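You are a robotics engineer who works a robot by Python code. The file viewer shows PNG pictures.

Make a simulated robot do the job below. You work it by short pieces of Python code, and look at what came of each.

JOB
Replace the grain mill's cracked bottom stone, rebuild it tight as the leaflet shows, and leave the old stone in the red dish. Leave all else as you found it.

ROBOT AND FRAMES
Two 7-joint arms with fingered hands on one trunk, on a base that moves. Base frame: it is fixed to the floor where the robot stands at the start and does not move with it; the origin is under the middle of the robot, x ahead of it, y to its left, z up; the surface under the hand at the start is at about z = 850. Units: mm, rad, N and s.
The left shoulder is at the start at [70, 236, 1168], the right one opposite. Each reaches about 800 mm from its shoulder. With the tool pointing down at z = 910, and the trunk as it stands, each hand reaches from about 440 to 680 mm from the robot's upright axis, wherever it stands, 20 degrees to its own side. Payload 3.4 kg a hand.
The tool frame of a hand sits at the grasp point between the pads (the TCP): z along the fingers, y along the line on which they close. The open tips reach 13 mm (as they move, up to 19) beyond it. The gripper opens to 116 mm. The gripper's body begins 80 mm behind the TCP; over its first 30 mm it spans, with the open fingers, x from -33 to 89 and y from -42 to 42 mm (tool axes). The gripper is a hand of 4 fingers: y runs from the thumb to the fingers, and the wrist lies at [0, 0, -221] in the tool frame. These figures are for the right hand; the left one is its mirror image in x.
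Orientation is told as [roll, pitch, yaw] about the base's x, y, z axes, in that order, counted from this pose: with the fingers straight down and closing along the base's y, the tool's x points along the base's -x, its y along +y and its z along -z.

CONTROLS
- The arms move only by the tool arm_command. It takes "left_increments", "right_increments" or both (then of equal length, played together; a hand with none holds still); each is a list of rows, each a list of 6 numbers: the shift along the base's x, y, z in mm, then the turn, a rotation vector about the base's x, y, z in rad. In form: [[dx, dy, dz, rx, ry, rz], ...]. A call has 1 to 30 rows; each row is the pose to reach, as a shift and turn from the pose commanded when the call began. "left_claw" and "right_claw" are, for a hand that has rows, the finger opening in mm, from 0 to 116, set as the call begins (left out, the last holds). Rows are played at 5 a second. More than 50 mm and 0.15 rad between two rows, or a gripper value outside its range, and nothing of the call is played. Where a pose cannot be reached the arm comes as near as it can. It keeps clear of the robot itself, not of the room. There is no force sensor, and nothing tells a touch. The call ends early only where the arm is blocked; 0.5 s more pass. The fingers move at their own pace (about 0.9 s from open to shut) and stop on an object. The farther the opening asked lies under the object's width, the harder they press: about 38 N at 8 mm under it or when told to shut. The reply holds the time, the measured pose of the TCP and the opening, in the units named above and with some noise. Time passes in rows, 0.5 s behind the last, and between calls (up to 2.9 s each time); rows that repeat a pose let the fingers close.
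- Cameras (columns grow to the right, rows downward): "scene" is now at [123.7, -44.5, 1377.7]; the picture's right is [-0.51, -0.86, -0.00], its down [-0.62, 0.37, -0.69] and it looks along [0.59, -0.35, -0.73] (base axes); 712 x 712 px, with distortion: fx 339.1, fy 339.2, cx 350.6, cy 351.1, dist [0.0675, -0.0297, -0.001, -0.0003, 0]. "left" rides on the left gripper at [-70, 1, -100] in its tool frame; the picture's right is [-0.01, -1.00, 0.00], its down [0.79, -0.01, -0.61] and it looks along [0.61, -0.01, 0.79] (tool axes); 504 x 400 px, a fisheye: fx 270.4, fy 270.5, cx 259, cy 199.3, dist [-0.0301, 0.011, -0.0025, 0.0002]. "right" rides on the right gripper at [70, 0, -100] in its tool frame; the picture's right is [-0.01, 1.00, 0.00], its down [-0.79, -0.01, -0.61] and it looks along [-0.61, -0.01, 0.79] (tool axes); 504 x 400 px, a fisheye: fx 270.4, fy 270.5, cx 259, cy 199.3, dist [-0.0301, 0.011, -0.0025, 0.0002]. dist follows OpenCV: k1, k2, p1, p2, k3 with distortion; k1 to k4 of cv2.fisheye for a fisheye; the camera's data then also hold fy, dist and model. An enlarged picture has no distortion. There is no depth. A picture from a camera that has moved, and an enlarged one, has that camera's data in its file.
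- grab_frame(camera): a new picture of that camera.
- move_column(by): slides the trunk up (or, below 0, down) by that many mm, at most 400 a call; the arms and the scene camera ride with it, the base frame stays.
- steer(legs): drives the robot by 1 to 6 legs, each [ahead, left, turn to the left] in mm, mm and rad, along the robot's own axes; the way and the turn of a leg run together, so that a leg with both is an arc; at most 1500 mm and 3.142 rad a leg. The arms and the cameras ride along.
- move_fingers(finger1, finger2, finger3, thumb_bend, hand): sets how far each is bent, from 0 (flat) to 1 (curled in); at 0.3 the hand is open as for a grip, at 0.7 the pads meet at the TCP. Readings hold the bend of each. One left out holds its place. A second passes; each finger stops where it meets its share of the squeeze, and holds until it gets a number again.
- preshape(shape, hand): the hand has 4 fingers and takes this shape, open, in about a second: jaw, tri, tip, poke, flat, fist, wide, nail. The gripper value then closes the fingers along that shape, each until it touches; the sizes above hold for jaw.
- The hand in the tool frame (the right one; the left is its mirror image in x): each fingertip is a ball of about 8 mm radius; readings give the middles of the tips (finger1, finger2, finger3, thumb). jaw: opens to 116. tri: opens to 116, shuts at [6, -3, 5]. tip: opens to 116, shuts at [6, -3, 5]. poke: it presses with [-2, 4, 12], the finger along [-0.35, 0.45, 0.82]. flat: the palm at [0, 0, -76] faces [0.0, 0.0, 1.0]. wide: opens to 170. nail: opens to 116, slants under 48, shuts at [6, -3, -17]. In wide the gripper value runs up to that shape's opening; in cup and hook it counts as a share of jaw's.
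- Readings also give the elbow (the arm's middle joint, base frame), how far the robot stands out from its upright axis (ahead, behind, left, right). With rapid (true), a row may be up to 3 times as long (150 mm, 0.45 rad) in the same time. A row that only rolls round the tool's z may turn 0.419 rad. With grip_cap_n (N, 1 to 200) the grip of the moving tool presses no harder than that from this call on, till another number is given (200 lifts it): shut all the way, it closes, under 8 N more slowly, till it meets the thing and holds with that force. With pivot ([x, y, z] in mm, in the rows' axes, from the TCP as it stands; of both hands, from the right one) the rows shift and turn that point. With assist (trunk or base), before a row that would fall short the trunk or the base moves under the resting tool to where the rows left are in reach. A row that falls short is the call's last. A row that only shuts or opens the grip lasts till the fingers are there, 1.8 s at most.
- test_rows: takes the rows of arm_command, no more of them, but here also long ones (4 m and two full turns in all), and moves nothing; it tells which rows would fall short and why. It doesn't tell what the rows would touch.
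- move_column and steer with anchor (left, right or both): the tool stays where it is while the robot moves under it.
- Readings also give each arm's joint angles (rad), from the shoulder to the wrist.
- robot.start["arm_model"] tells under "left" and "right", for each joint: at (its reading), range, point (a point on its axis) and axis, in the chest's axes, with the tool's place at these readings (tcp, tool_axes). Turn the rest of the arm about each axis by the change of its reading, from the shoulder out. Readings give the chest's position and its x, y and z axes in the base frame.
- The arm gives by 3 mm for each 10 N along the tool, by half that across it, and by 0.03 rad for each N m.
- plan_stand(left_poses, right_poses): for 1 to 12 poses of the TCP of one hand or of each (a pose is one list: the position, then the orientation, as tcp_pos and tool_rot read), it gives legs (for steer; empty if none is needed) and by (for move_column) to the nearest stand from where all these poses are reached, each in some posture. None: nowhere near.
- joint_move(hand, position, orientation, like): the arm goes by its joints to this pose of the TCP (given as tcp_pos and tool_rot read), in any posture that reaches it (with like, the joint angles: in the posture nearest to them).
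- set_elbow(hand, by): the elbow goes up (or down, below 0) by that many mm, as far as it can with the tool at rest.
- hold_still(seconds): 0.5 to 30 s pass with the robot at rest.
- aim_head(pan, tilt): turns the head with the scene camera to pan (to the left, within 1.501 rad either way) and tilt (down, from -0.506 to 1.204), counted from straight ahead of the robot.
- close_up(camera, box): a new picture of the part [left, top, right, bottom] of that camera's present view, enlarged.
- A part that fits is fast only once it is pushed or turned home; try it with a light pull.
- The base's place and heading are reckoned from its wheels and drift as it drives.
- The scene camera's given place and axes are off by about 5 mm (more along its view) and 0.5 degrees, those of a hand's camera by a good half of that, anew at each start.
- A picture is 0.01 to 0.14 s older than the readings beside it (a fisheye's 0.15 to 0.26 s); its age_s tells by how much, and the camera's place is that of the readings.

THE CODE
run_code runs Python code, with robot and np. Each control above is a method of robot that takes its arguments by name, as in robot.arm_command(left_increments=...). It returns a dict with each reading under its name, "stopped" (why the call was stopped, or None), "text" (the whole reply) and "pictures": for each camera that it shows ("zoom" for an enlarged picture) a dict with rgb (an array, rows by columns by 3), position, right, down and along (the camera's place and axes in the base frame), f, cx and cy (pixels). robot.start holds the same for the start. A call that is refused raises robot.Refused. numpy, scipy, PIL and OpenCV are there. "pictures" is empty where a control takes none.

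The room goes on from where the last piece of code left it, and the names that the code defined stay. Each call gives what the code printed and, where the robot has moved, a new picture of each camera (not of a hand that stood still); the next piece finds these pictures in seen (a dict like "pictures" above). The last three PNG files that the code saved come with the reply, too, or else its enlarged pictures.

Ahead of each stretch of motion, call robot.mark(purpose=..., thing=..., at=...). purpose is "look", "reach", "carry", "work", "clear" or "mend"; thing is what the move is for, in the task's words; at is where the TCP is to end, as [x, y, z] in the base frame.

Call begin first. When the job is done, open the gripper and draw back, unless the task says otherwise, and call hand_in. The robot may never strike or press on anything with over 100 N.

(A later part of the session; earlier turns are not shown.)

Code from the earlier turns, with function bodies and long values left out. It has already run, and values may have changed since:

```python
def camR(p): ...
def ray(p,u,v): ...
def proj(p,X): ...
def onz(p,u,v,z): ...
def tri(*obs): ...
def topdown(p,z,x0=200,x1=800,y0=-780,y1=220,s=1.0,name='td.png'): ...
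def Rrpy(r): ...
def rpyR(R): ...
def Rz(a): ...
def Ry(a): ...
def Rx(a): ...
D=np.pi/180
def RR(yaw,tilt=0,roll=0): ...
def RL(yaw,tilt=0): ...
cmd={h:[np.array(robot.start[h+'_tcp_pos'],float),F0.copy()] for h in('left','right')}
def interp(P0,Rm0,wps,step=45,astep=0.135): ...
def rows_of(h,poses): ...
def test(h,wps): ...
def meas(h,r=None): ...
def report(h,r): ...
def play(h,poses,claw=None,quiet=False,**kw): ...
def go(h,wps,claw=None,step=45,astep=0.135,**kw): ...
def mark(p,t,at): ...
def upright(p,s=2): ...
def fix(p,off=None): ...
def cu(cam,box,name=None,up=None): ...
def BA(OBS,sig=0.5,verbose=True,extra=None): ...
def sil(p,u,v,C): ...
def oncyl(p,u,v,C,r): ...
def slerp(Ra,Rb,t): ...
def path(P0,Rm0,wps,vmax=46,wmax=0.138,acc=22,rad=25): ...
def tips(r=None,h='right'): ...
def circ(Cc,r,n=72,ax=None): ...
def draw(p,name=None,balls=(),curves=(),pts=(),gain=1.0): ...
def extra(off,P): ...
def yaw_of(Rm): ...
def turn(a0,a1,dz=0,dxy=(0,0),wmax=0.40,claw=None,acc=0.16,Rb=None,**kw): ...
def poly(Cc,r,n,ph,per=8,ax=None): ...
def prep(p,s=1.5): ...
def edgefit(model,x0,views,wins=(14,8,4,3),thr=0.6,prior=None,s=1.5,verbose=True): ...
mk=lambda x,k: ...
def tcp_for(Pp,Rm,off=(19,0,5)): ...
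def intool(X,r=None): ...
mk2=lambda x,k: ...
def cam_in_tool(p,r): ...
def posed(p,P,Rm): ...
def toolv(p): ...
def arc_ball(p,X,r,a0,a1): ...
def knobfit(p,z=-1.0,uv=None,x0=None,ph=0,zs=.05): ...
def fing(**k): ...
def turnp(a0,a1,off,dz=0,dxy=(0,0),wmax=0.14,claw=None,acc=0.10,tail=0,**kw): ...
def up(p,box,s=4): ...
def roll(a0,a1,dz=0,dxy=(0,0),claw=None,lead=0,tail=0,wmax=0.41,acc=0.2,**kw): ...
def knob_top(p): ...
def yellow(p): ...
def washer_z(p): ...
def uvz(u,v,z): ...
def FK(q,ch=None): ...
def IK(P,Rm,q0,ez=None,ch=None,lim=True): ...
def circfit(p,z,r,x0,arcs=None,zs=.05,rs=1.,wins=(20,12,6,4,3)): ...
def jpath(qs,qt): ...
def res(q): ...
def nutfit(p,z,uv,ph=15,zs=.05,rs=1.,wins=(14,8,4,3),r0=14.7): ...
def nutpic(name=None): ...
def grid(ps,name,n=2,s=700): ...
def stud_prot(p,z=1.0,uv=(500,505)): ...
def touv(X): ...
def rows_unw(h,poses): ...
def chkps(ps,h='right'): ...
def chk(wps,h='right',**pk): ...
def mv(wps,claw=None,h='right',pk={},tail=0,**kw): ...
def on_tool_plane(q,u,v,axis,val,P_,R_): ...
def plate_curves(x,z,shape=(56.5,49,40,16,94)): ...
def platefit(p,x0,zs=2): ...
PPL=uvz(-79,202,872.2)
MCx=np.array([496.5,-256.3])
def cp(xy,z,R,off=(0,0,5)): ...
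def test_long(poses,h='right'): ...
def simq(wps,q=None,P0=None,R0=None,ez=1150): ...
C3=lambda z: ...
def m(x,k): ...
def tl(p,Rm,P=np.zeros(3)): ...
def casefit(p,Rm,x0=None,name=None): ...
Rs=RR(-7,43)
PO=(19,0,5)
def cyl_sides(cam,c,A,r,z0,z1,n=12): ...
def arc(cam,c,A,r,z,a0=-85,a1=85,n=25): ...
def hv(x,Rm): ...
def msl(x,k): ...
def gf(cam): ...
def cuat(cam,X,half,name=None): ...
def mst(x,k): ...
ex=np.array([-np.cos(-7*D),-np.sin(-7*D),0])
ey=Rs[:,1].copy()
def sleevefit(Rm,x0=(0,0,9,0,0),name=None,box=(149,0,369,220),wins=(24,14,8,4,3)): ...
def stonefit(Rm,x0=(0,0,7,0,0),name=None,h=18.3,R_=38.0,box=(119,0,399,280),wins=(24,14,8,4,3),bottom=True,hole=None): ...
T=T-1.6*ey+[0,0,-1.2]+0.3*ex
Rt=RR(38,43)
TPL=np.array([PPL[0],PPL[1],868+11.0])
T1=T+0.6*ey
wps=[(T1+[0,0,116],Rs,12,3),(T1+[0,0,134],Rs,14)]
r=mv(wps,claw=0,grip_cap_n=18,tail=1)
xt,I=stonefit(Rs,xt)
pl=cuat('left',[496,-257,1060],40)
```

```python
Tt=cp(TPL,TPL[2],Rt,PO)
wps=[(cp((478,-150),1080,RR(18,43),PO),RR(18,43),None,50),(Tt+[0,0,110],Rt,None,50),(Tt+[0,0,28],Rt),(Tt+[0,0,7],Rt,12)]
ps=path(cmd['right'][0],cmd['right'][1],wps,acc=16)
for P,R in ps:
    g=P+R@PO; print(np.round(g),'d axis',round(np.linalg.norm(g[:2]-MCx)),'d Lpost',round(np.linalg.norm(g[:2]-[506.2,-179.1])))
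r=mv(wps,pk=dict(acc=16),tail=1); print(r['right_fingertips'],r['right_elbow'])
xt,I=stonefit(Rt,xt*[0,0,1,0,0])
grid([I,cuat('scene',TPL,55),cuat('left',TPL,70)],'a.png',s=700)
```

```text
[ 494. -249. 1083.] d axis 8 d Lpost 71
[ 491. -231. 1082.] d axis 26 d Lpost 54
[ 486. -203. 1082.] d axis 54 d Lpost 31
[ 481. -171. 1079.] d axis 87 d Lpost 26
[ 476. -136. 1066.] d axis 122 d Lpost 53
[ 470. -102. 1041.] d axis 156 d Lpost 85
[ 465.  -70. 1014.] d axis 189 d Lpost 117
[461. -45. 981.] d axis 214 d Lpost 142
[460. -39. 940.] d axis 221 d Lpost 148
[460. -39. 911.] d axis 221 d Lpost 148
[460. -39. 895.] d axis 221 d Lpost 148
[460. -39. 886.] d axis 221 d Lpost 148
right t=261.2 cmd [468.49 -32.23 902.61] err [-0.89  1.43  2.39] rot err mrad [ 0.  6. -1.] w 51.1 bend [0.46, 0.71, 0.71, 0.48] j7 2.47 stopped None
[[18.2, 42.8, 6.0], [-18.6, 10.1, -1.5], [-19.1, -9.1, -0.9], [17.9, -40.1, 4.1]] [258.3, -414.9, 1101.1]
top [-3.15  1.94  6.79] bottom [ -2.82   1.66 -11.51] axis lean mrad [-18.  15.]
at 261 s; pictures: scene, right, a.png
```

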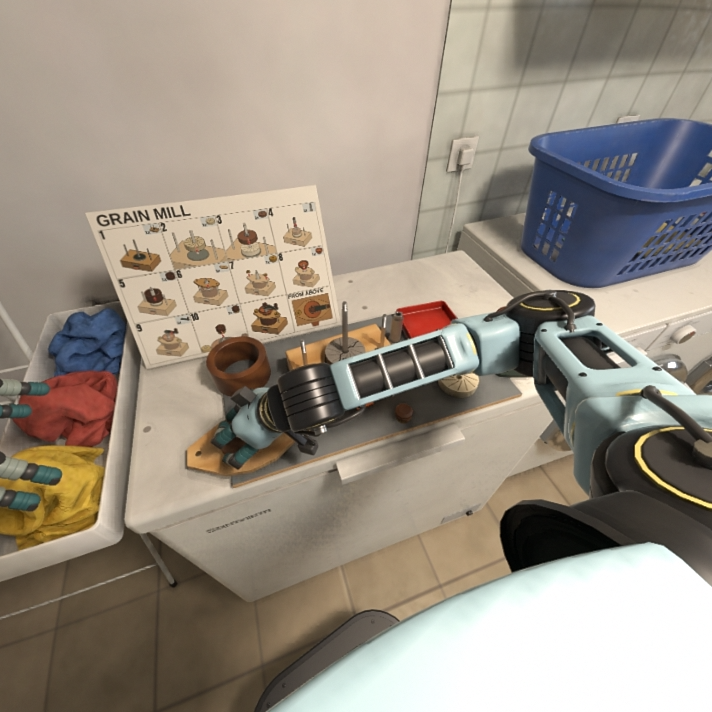

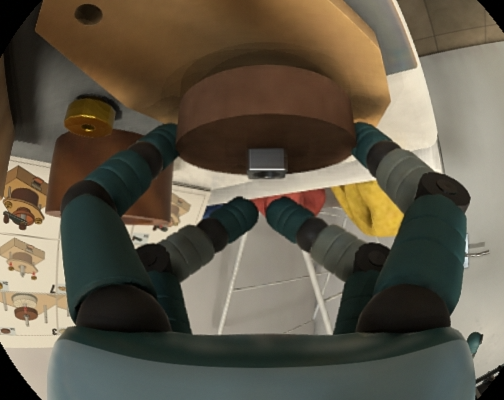

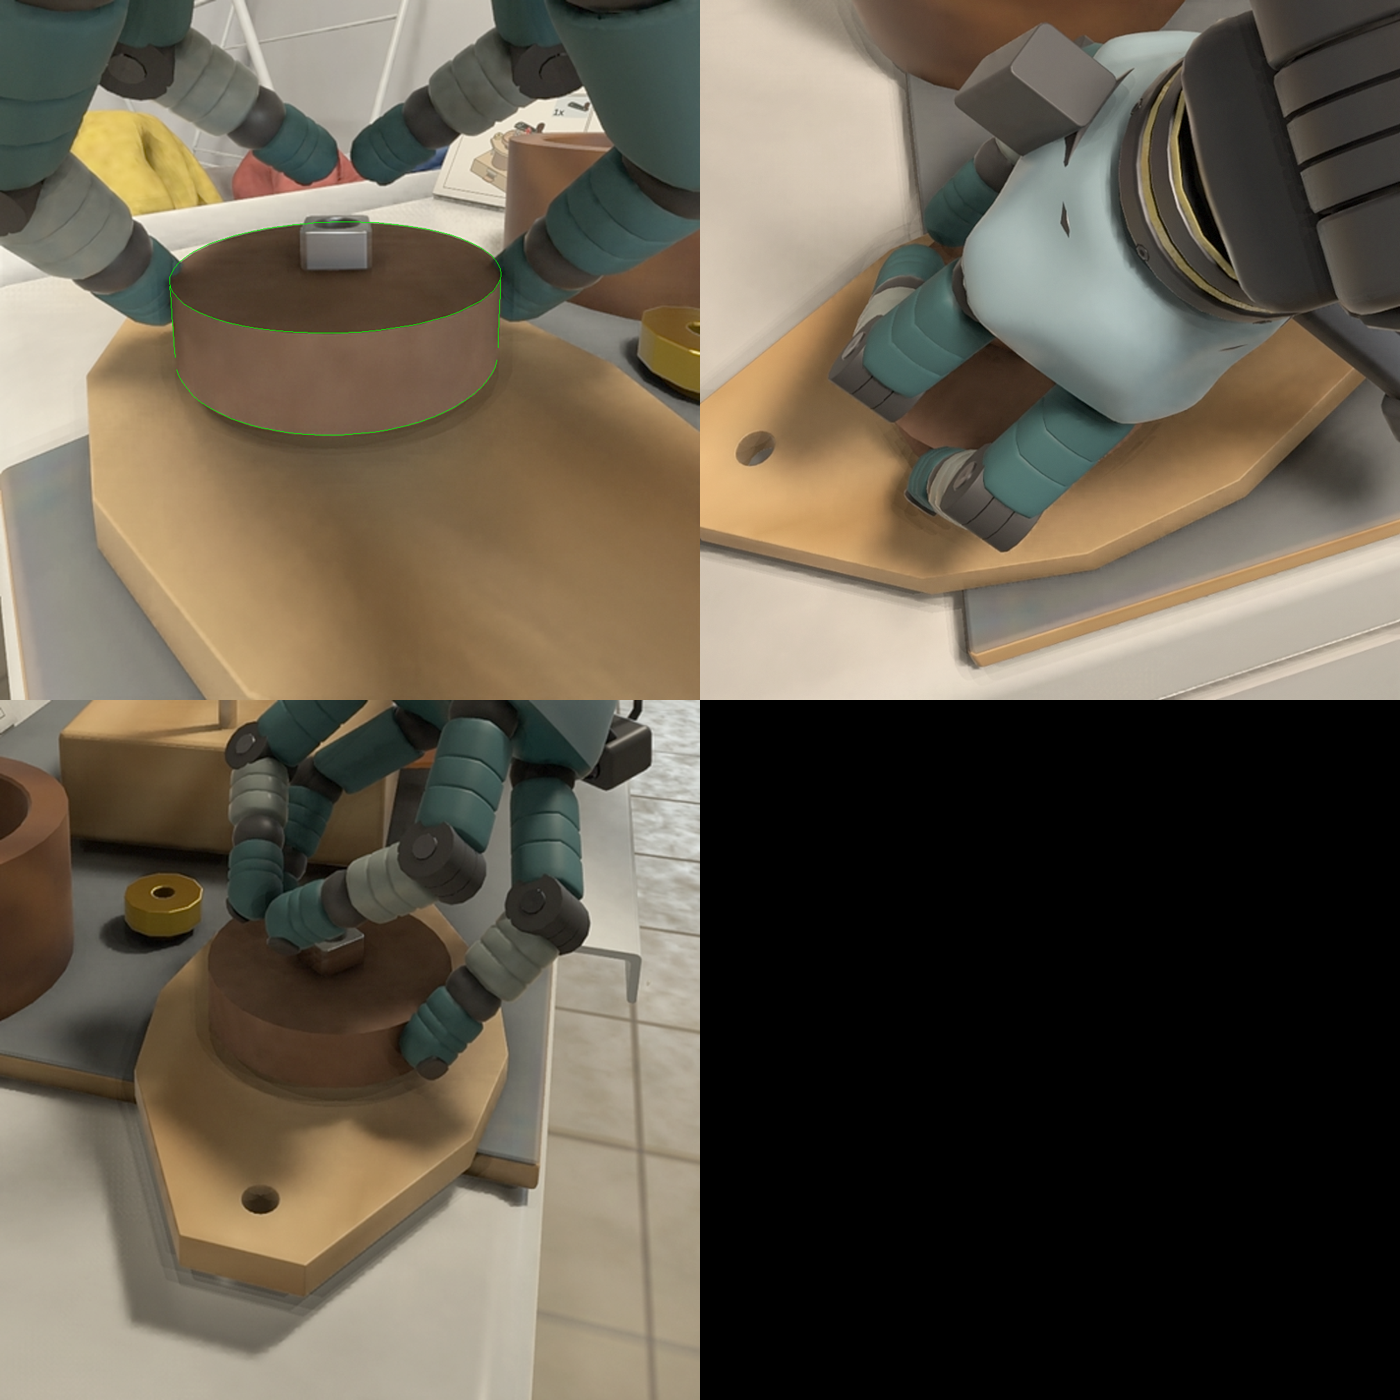

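```python
def axes(yaw): return np.array([-np.cos(yaw*D),-np.sin(yaw*D),0]),np.array([-np.sin(yaw*D),np.cos(yaw*D),0])
a,b=axes(38)
Tt=cmd['right'][0]+2.5*a-1.5*b+[0,0,-7.6]
mark('carry','top stone',Tt)
r=mv([(Tt,Rt,5)],tail=0)
xt,I0=stonefit(Rt,xt)
TOP_DOWN=(Tt.copy(),Rt.copy())
mark('clear','top stone',Tt+[0,0,35])
ps=[(Tt,Rt)]*3+path(Tt,Rt,[(Tt+[0,0,35],Rt,25)])
r=play('right',ps+[ps[-1]],claw=92)
xt2,I=stonefit(Rt,xt+[0,0,-35,0,0]); TOP_REL=(cmd['right'][0].copy(),xt2.copy())
grid([I0,I,cuat('left',TPL,70)],'a.png',s=700)
```

```text
right t=262.1 cmd [467.44 -34.95 895.01] err [1.26 0.95 1.49] rot err mrad [ 0.  7. -2.] w 51.2 bend [0.46, 0.71, 0.71, 0.48] j7 2.477 stopped None
top [-3.08  1.89  7.1 ] bottom [ -3.08   1.72 -11.2 ] axis lean mrad [-0.  9.]
right t=264.6 cmd [467.44 -34.95 930.01] err [0.66 1.55 0.39] rot err mrad [-5.  8. -2.] w 92.2 bend [0.38, 0.38, 0.38, 0.38] j7 2.45 stopped None
code102:3: RuntimeWarning: invalid value encountered in arccos
  q=(cam-c)@A; a=np.arctan2(q[1],q[0]); d=np.arccos(r/np.hypot(q[0],q[1]))
top [ -3.25   1.96 -25.9 ] bottom [ -3.28   1.85 -44.2 ] axis lean mrad [2. 6.]
at 265 s; pictures: scene, right, a.png
```

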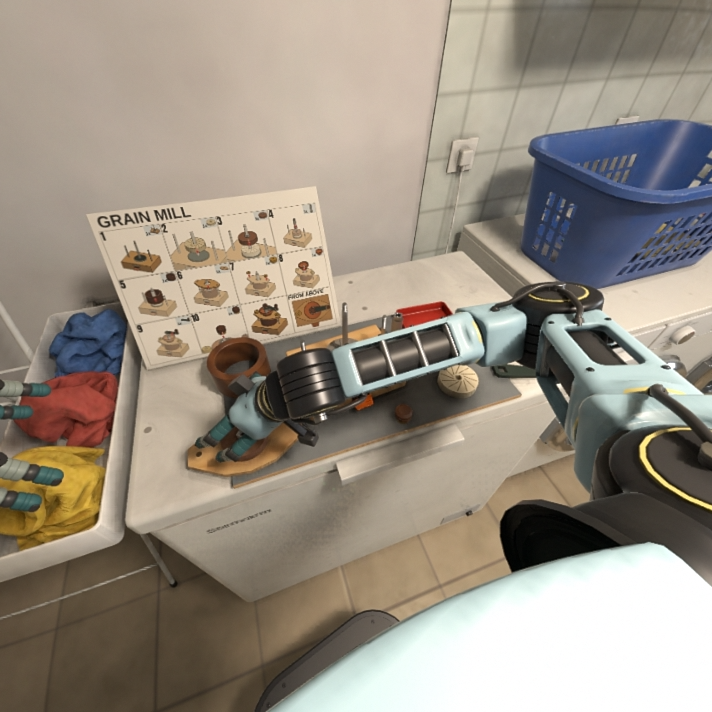

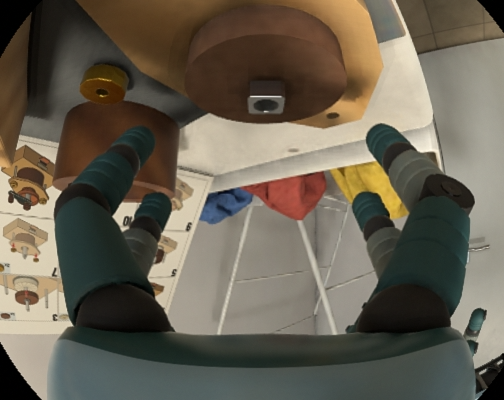

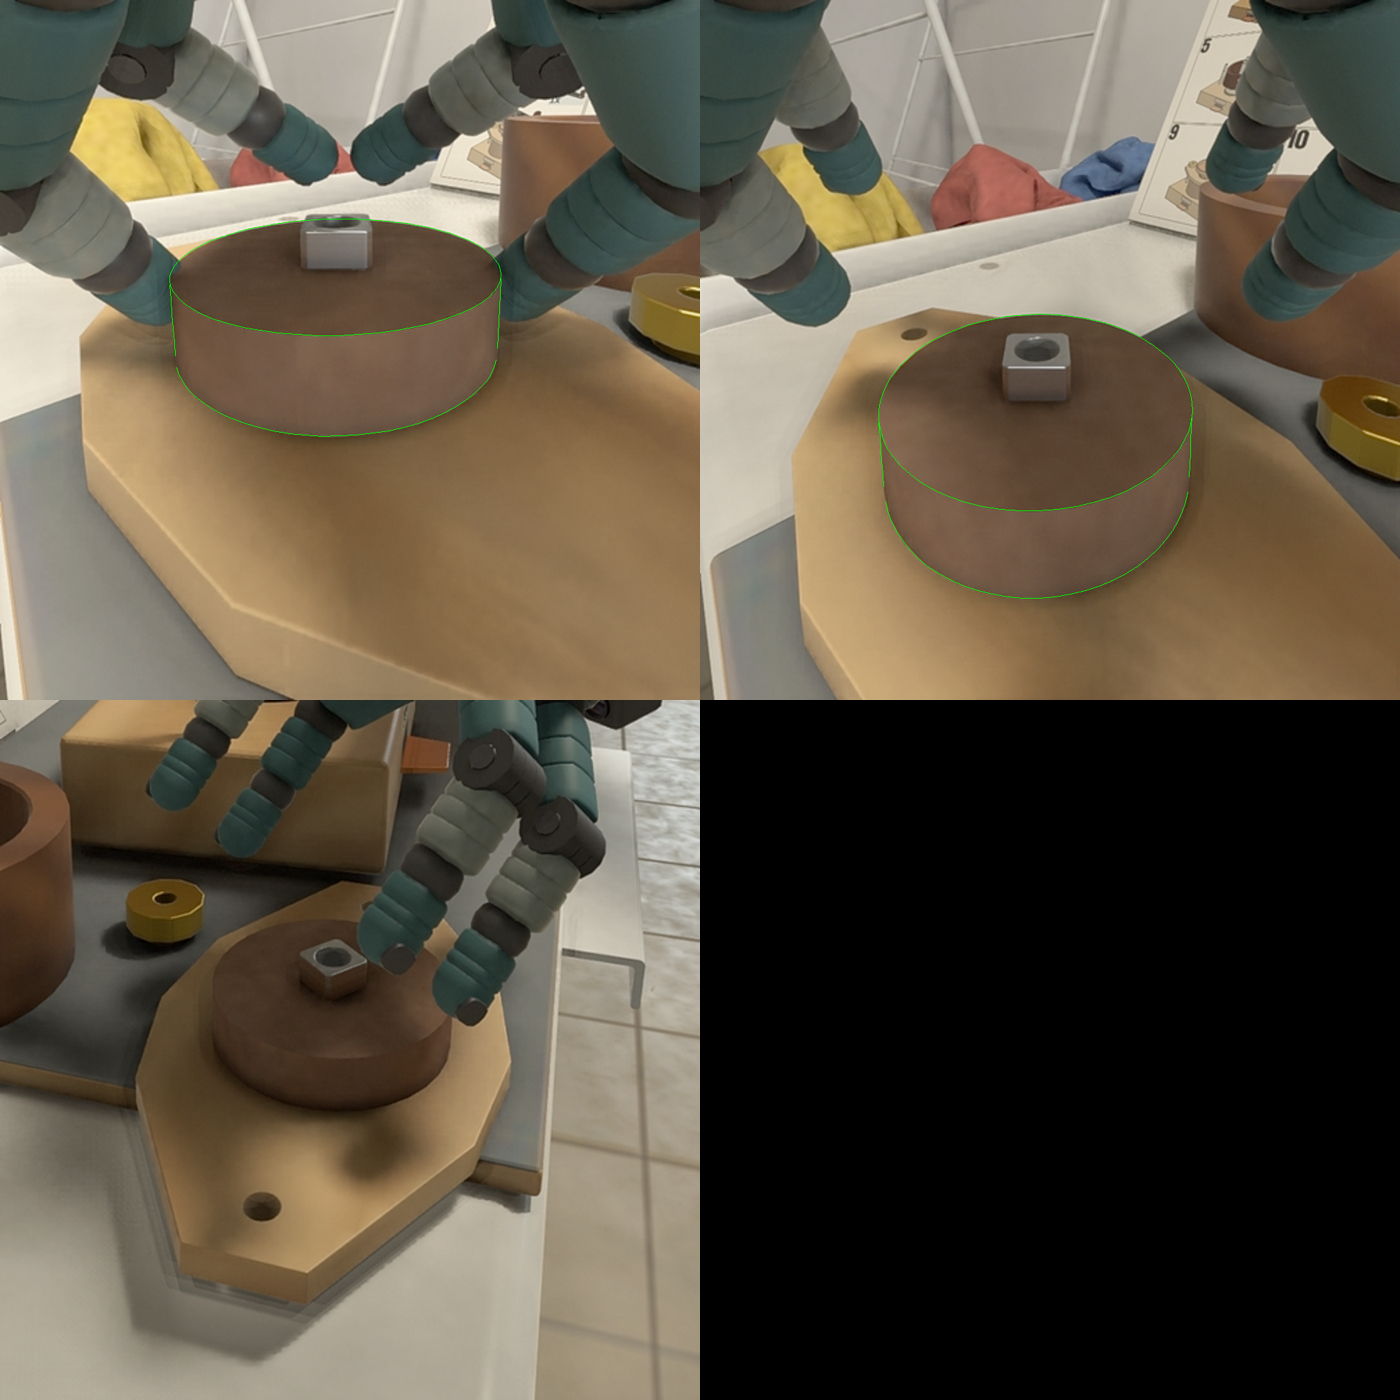

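```python
sxy=np.array([496.1,-257.1])
B=cp(sxy,931.0,Rs,PO)
wps=[(cp((462,-55),1020,RR(33,43),PO),RR(33,43),None,60),(cp((484,-190),1088,RR(5,43),PO),RR(5,43),None,40),(cp(sxy,1080,Rs,PO),Rs,30,15),(B+[0,0,25],Rs,38),(B,Rs,16)]
for P,R in path(cmd['right'][0],cmd['right'][1],wps):
    g=P+R@PO; t1=P+R@[19,-54,5]; print(np.round(g),'thumb',np.round(t1),'d axis',round(np.linalg.norm(t1[:2]-MCx)),'d Lpost',round(np.linalg.norm(t1[:2]-[506.2,-179.1])))
mark('reach','old bottom stone',B)
r=mv(wps,tail=1); print(r['right_fingertips'])
xb,I=stonefit(Rs,hole=6.2)
grid([I,cuat('left',[496,-257,985],55),cuat('scene',uvz(88,-236,870),55)],'a.png',s=800)
```

```text
[460. -43. 928.] thumb [492. -86. 928.] d axis 170 d Lpost 94
[460. -48. 962.] thumb [492. -92. 962.] d axis 165 d Lpost 89
[ 463.  -60. 1005.] thumb [ 492. -106. 1005.] d axis 151 d Lpost 75
[ 467.  -89. 1037.] thumb [ 491. -138. 1037.] d axis 118 d Lpost 44
[ 473. -126. 1056.] thumb [ 490. -178. 1056.] d axis 79 d Lpost 16
[ 479. -164. 1075.] thumb [ 489. -217. 1075.] d axis 40 d Lpost 41
[ 485. -198. 1084.] thumb [ 489. -252. 1084.] d axis 9 d Lpost 75
[ 491. -228. 1084.] thumb [ 489. -282. 1084.] d axis 26 d Lpost 104
[ 496. -254. 1076.] thumb [ 489. -308. 1076.] d axis 52 d Lpost 130
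[ 496. -257. 1040.] thumb [ 490. -311. 1040.] d axis 55 d Lpost 133
[ 496. -257. 1003.] thumb [ 490. -311. 1003.] d axis 55 d Lpost 133
[ 496. -257.  966.] thumb [ 490. -311.  966.] d axis 55 d Lpost 133
[ 496. -257.  943.] thumb [ 490. -311.  943.] d axis 55 d Lpost 133
[ 496. -257.  931.] thumb [ 490. -311.  931.] d axis 55 d Lpost 133
right t=267.8 cmd [ 506.51 -258.38  947.61] err [0.39 0.58 1.09] rot err mrad [ 1. -1.  3.] w 92.2 bend [0.38, 0.38, 0.38, 0.38] j7 2.911 stopped None
[[18.8, 54.4, 5.3], [-18.7, 53.7, 4.1], [-19.0, -54.1, 4.2], [18.4, -55.0, 4.6]]
top [-0.07  1.2   6.21] bottom [ -0.01   1.11 -12.09] axis lean mrad [-3.  5.]
at 268 s; pictures: scene, right, a.png
```

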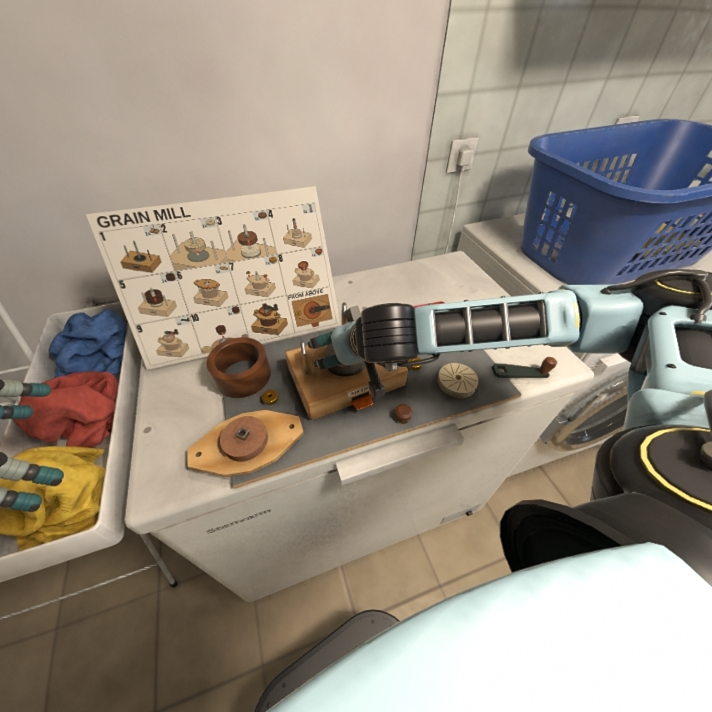

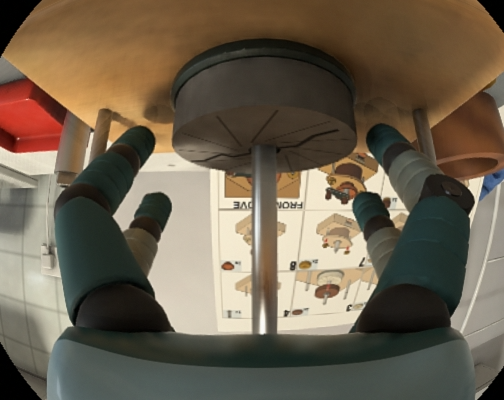

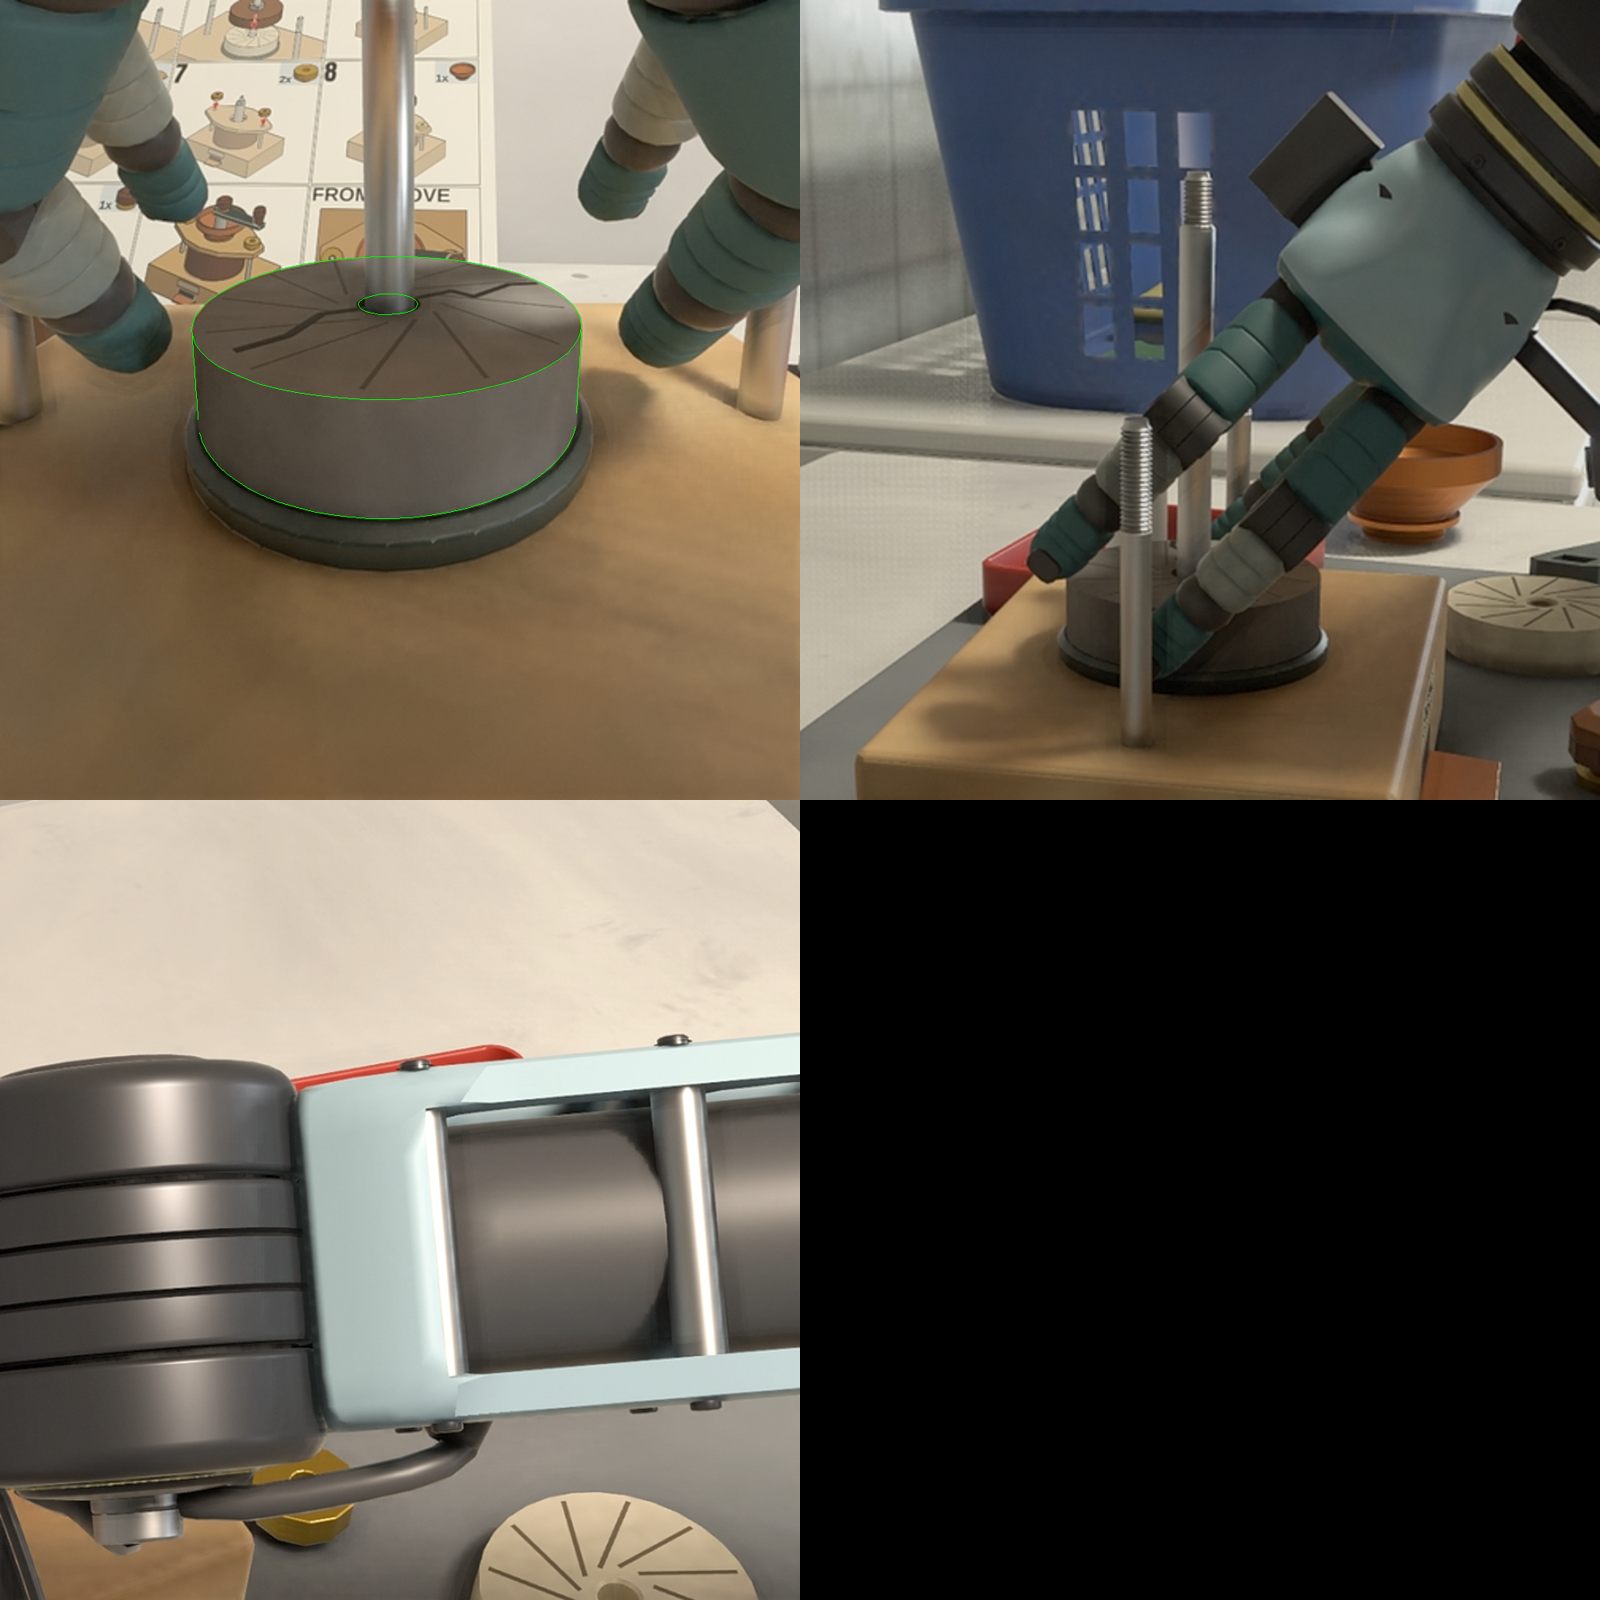

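```python
B=B+0.7*ey-0.6*ex+[0,0,-1.0]
r=play('right',[(B,Rs)]*3,claw=0,grip_cap_n=18); print(r['right_fingertips'])
xb,I0=stonefit(Rs,xb,hole=6.2)
BOT_ON=(B.copy(),Rs.copy(),xb.copy())
assert abs(hv(xb,Rs)[0])<2 and abs(hv(xb,Rs)[1])<2.2
DPL=uvz(88,-236,862+11); Rd=RR(33,43)
mark('carry','old bottom stone',cp(DPL,DPL[2],Rd,PO))
r=mv([(B+[0,0,20],Rs,8,2),(B+[0,0,134],Rs,13,2),(B+[0,0,152],Rs,14)],tail=1); print(r['right_fingertips'])
xb,I=stonefit(Rs,xb,hole=6.2)
pd=cuat('scene',uvz(88,-236,870),55); 
rim=[uvz(31,-173,879),uvz(145,-173,879),uvz(145,-297,879),uvz(31,-297,879),uvz(31,-173,879)]
grid([I0,I,cuat('left',[496,-257,1000],60),draw(pd,curves=[np.array(rim)],pts=[DPL])],'a.png',s=800)
```

```text
right t=268.9 cmd [ 507.19 -257.76  946.61] err [ 0.11 -0.54  0.89] rot err mrad [ 1. -1.  3.] w 67.8 bend [0.44, 0.48, 0.49, 0.46] j7 2.909 stopped None
[[18.4, 46.1, 4.4], [-19.3, 39.9, 4.1], [-19.1, -38.3, 3.9], [17.4, -43.0, 3.9]]
top [0.59 0.74 8.44] bottom [ 0.66  0.63 -9.86] axis lean mrad [-4.  6.]
right t=272.3 cmd [ 507.19 -257.76 1098.61] err [-0.09 -0.34  0.79] rot err mrad [ 2. -1.  4.] w 21.6 bend [0.58, 0.7, 0.7, 0.57] j7 2.704 stopped None
[[18.8, 25.8, 5.7], [-18.8, 6.7, 5.9], [-19.8, -7.2, 6.8], [18.3, -24.7, 3.7]]
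top [ 4.6   0.17 10.51] bottom [ 4.87  0.17 -7.79] axis lean mrad [-15.   0.]
at 273 s; pictures: scene, right, a.png
```

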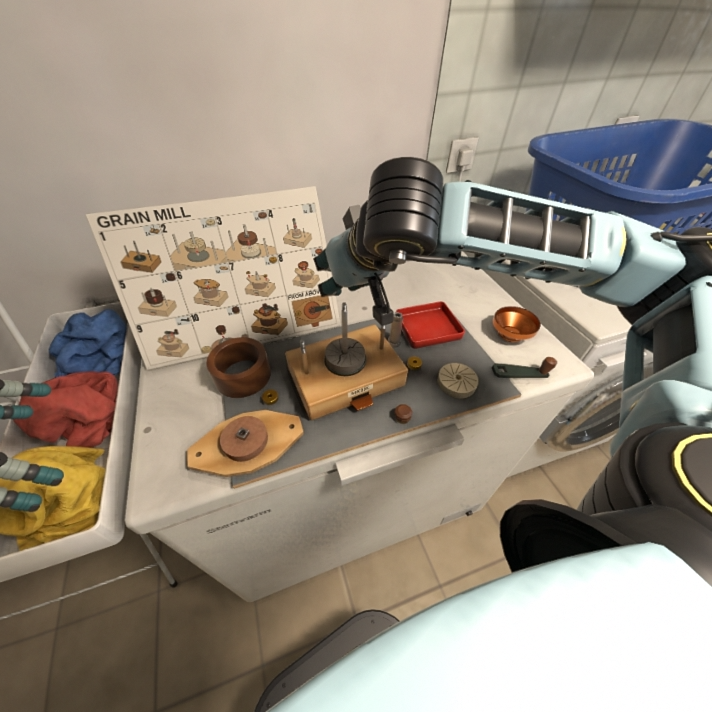

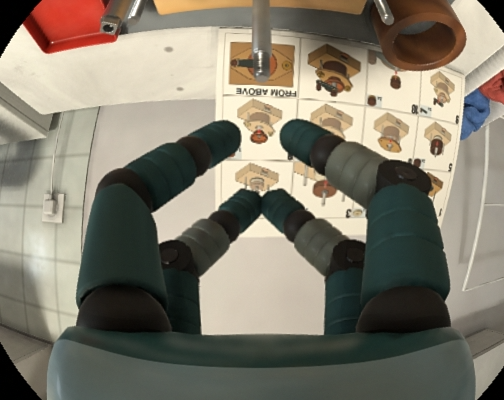

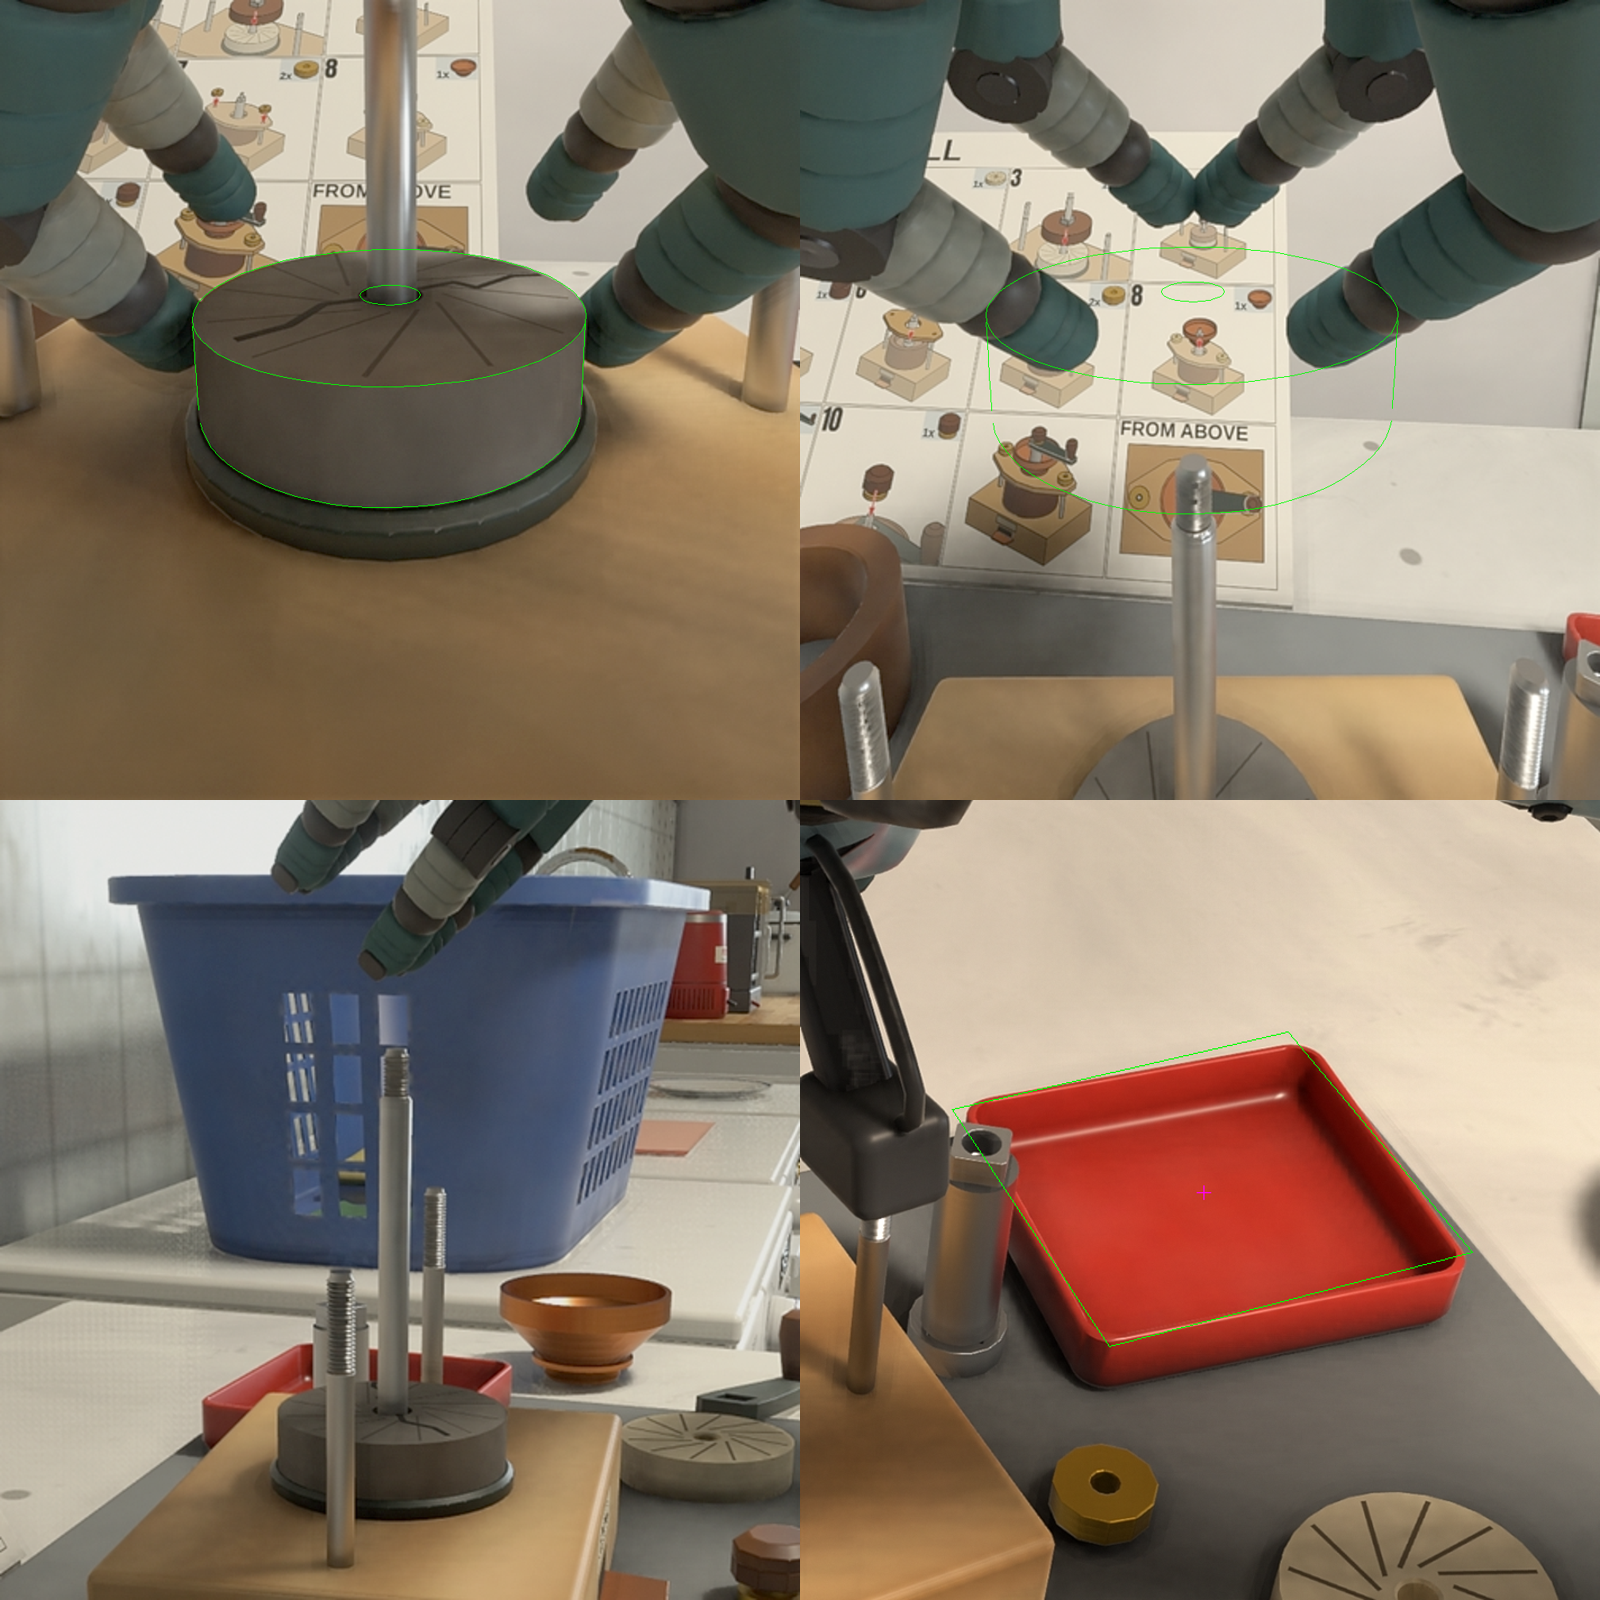

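```python
B=B+[0,0,1.0]
mark('mend','old bottom stone',B)
r=mv([(B+[0,0,25],Rs,34),(B,Rs,14)],claw=92,tail=1); print(r['right_fingertips'])
xb,I0=stonefit(Rs,hole=6.2)
grid([I0,cuat('left',[496,-257,960],45)],'a.png',s=800)
```

```text
right t=275.3 cmd [ 507.19 -257.76  947.61] err [ 0.21 -0.44  1.09] rot err mrad [ 1. -1.  3.] w 91.4 bend [0.39, 0.39, 0.39, 0.38] j7 2.908 stopped None
[[18.9, 53.4, 5.1], [-18.8, 53.6, 4.7], [-18.8, -53.5, 5.4], [17.6, -53.9, 4.6]]
top [0.36 1.53 7.36] bottom [  0.42   1.44 -10.94] axis lean mrad [-3.  5.]
at 275 s; pictures: scene, right, a.png
```

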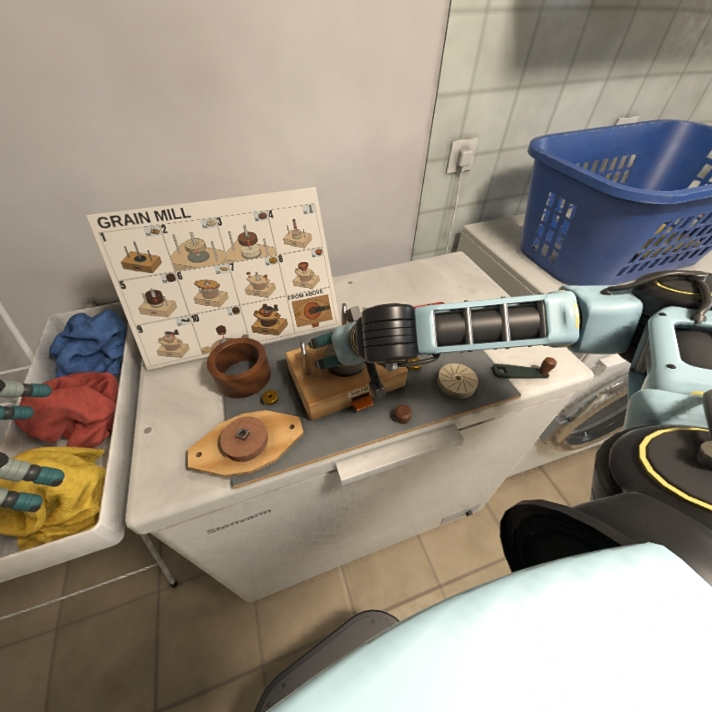

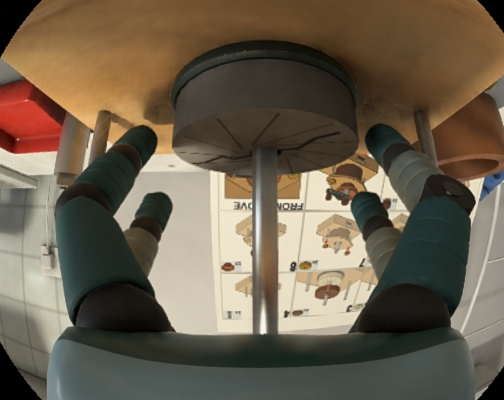

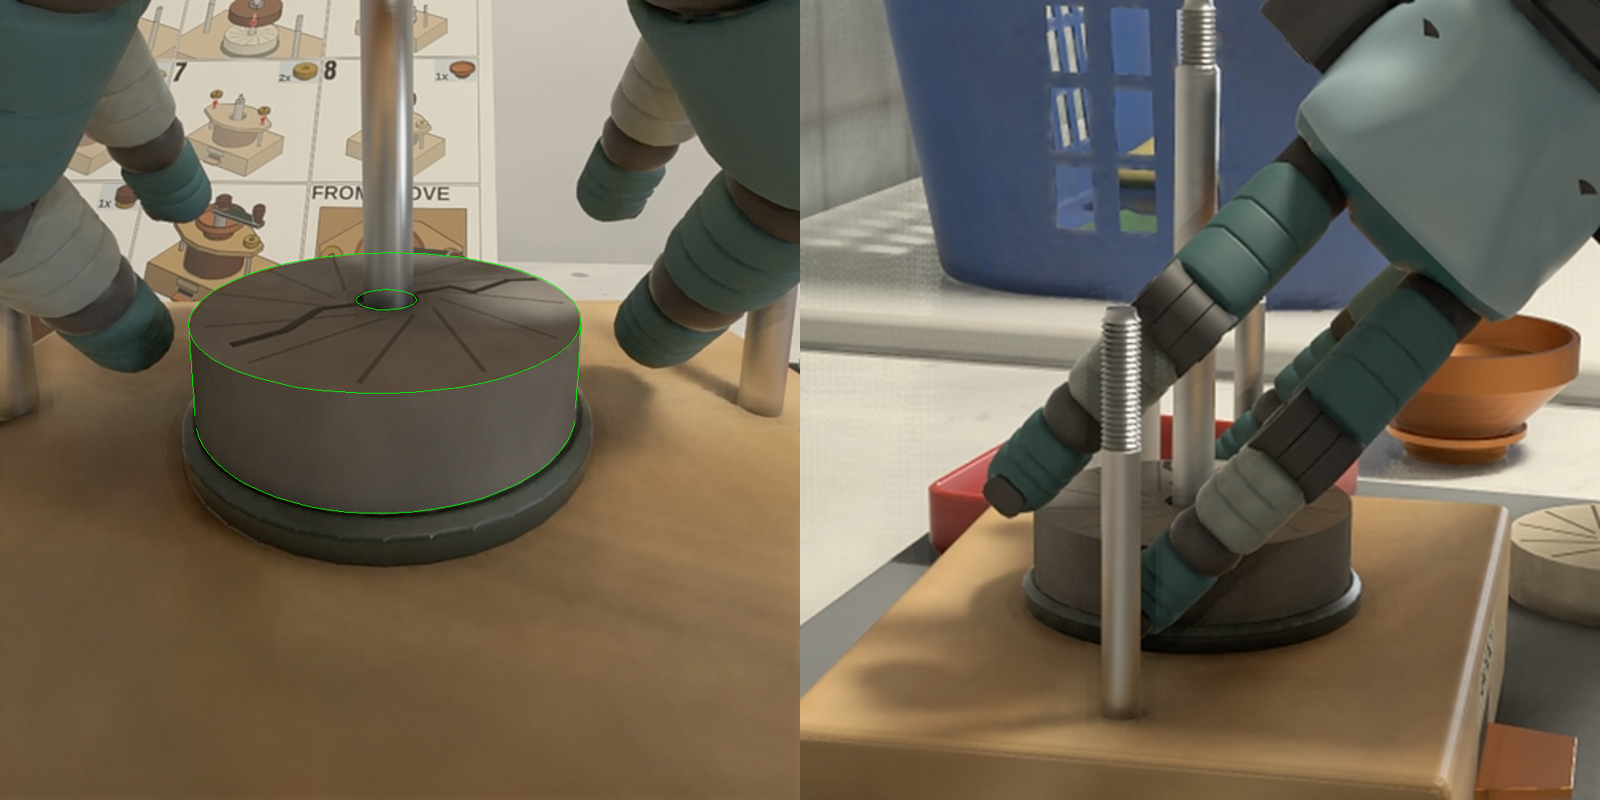

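```python
B=B+0.7*ey
r=play('right',[(B,Rs)]*4,claw=30,grip_cap_n=18); print(r['right_fingertips'])
xb,I0=stonefit(Rs,xb,hole=6.2); I0.save('a.png')
```

```text
right t=276.9 cmd [ 507.27 -257.06  947.61] err [ 1.53 -1.74 -0.91] rot err mrad [2. 0. 3.] w 50.7 bend [0.46, 0.72, 0.72, 0.48] j7 2.909 stopped None
[[19.2, 42.7, 4.9], [-18.7, 5.4, -2.0], [-19.1, -5.9, -1.9], [18.2, -41.0, 3.6]]
top [1.53 1.32 8.79] bottom [ 1.6   1.19 -9.51] axis lean mrad [-4.  7.]
at 277 s; pictures: scene, right, a.png
```

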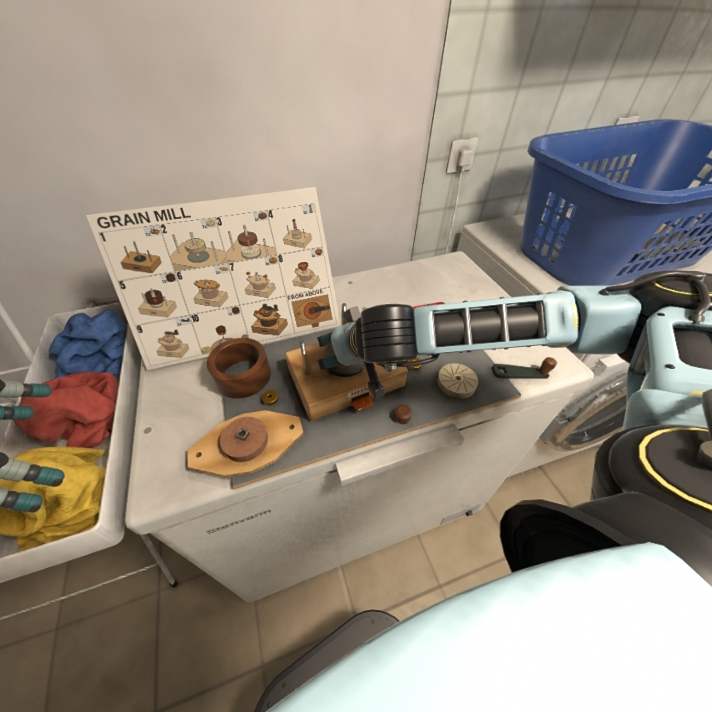

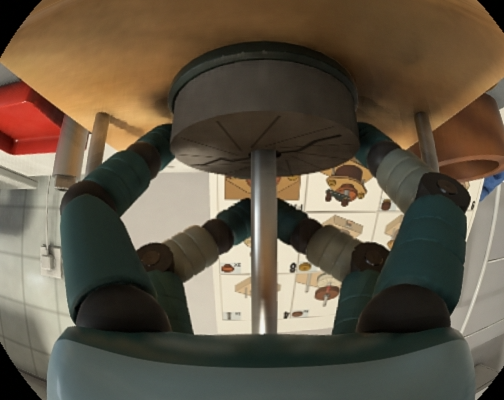

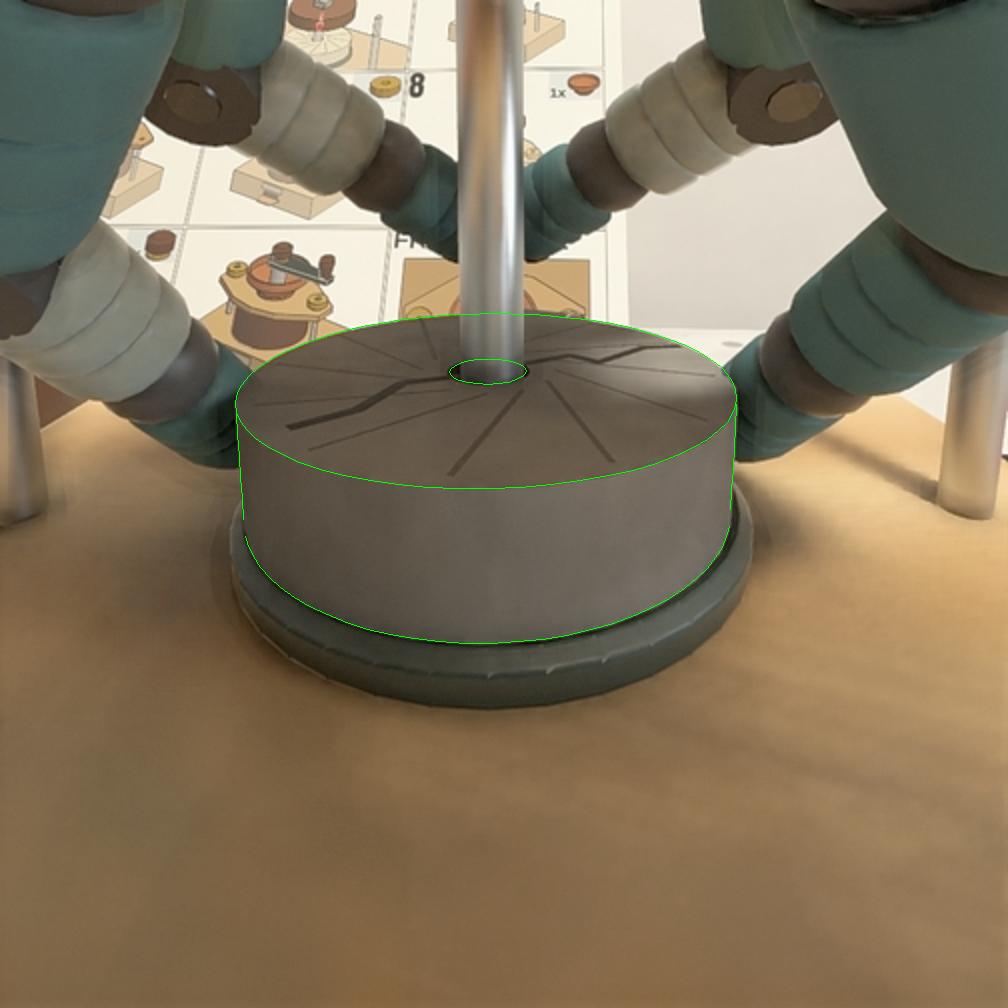

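```python
BOT_ON=(B.copy(),Rs.copy(),xb.copy())
mark('carry','old bottom stone',cp(DPL,DPL[2],Rd,PO))
r=mv([(B+[0,0,30],Rs,8)],tail=0); print(r['right_fingertips'])
xb,I0=stonefit(Rs,xb,hole=6.2)
grid([I0,cuat('left',[496,-257,960],45)],'a.png',s=800)
```

```text
right t=278.2 cmd [ 507.27 -257.06  977.61] err [ 0.33 -2.44 -1.31] rot err mrad [0. 0. 1.] w 50.1 bend [0.46, 0.72, 0.72, 0.48] j7 2.866 stopped None
[[18.9, 43.6, 5.1], [-19.0, 6.1, -1.5], [-19.4, -6.3, -1.1], [18.2, -41.0, 3.6]]
top [1.52 1.32 8.63] bottom [ 1.65  1.15 -9.66] axis lean mrad [-7. 10.]
at 278 s; pictures: scene, right, a.png
```

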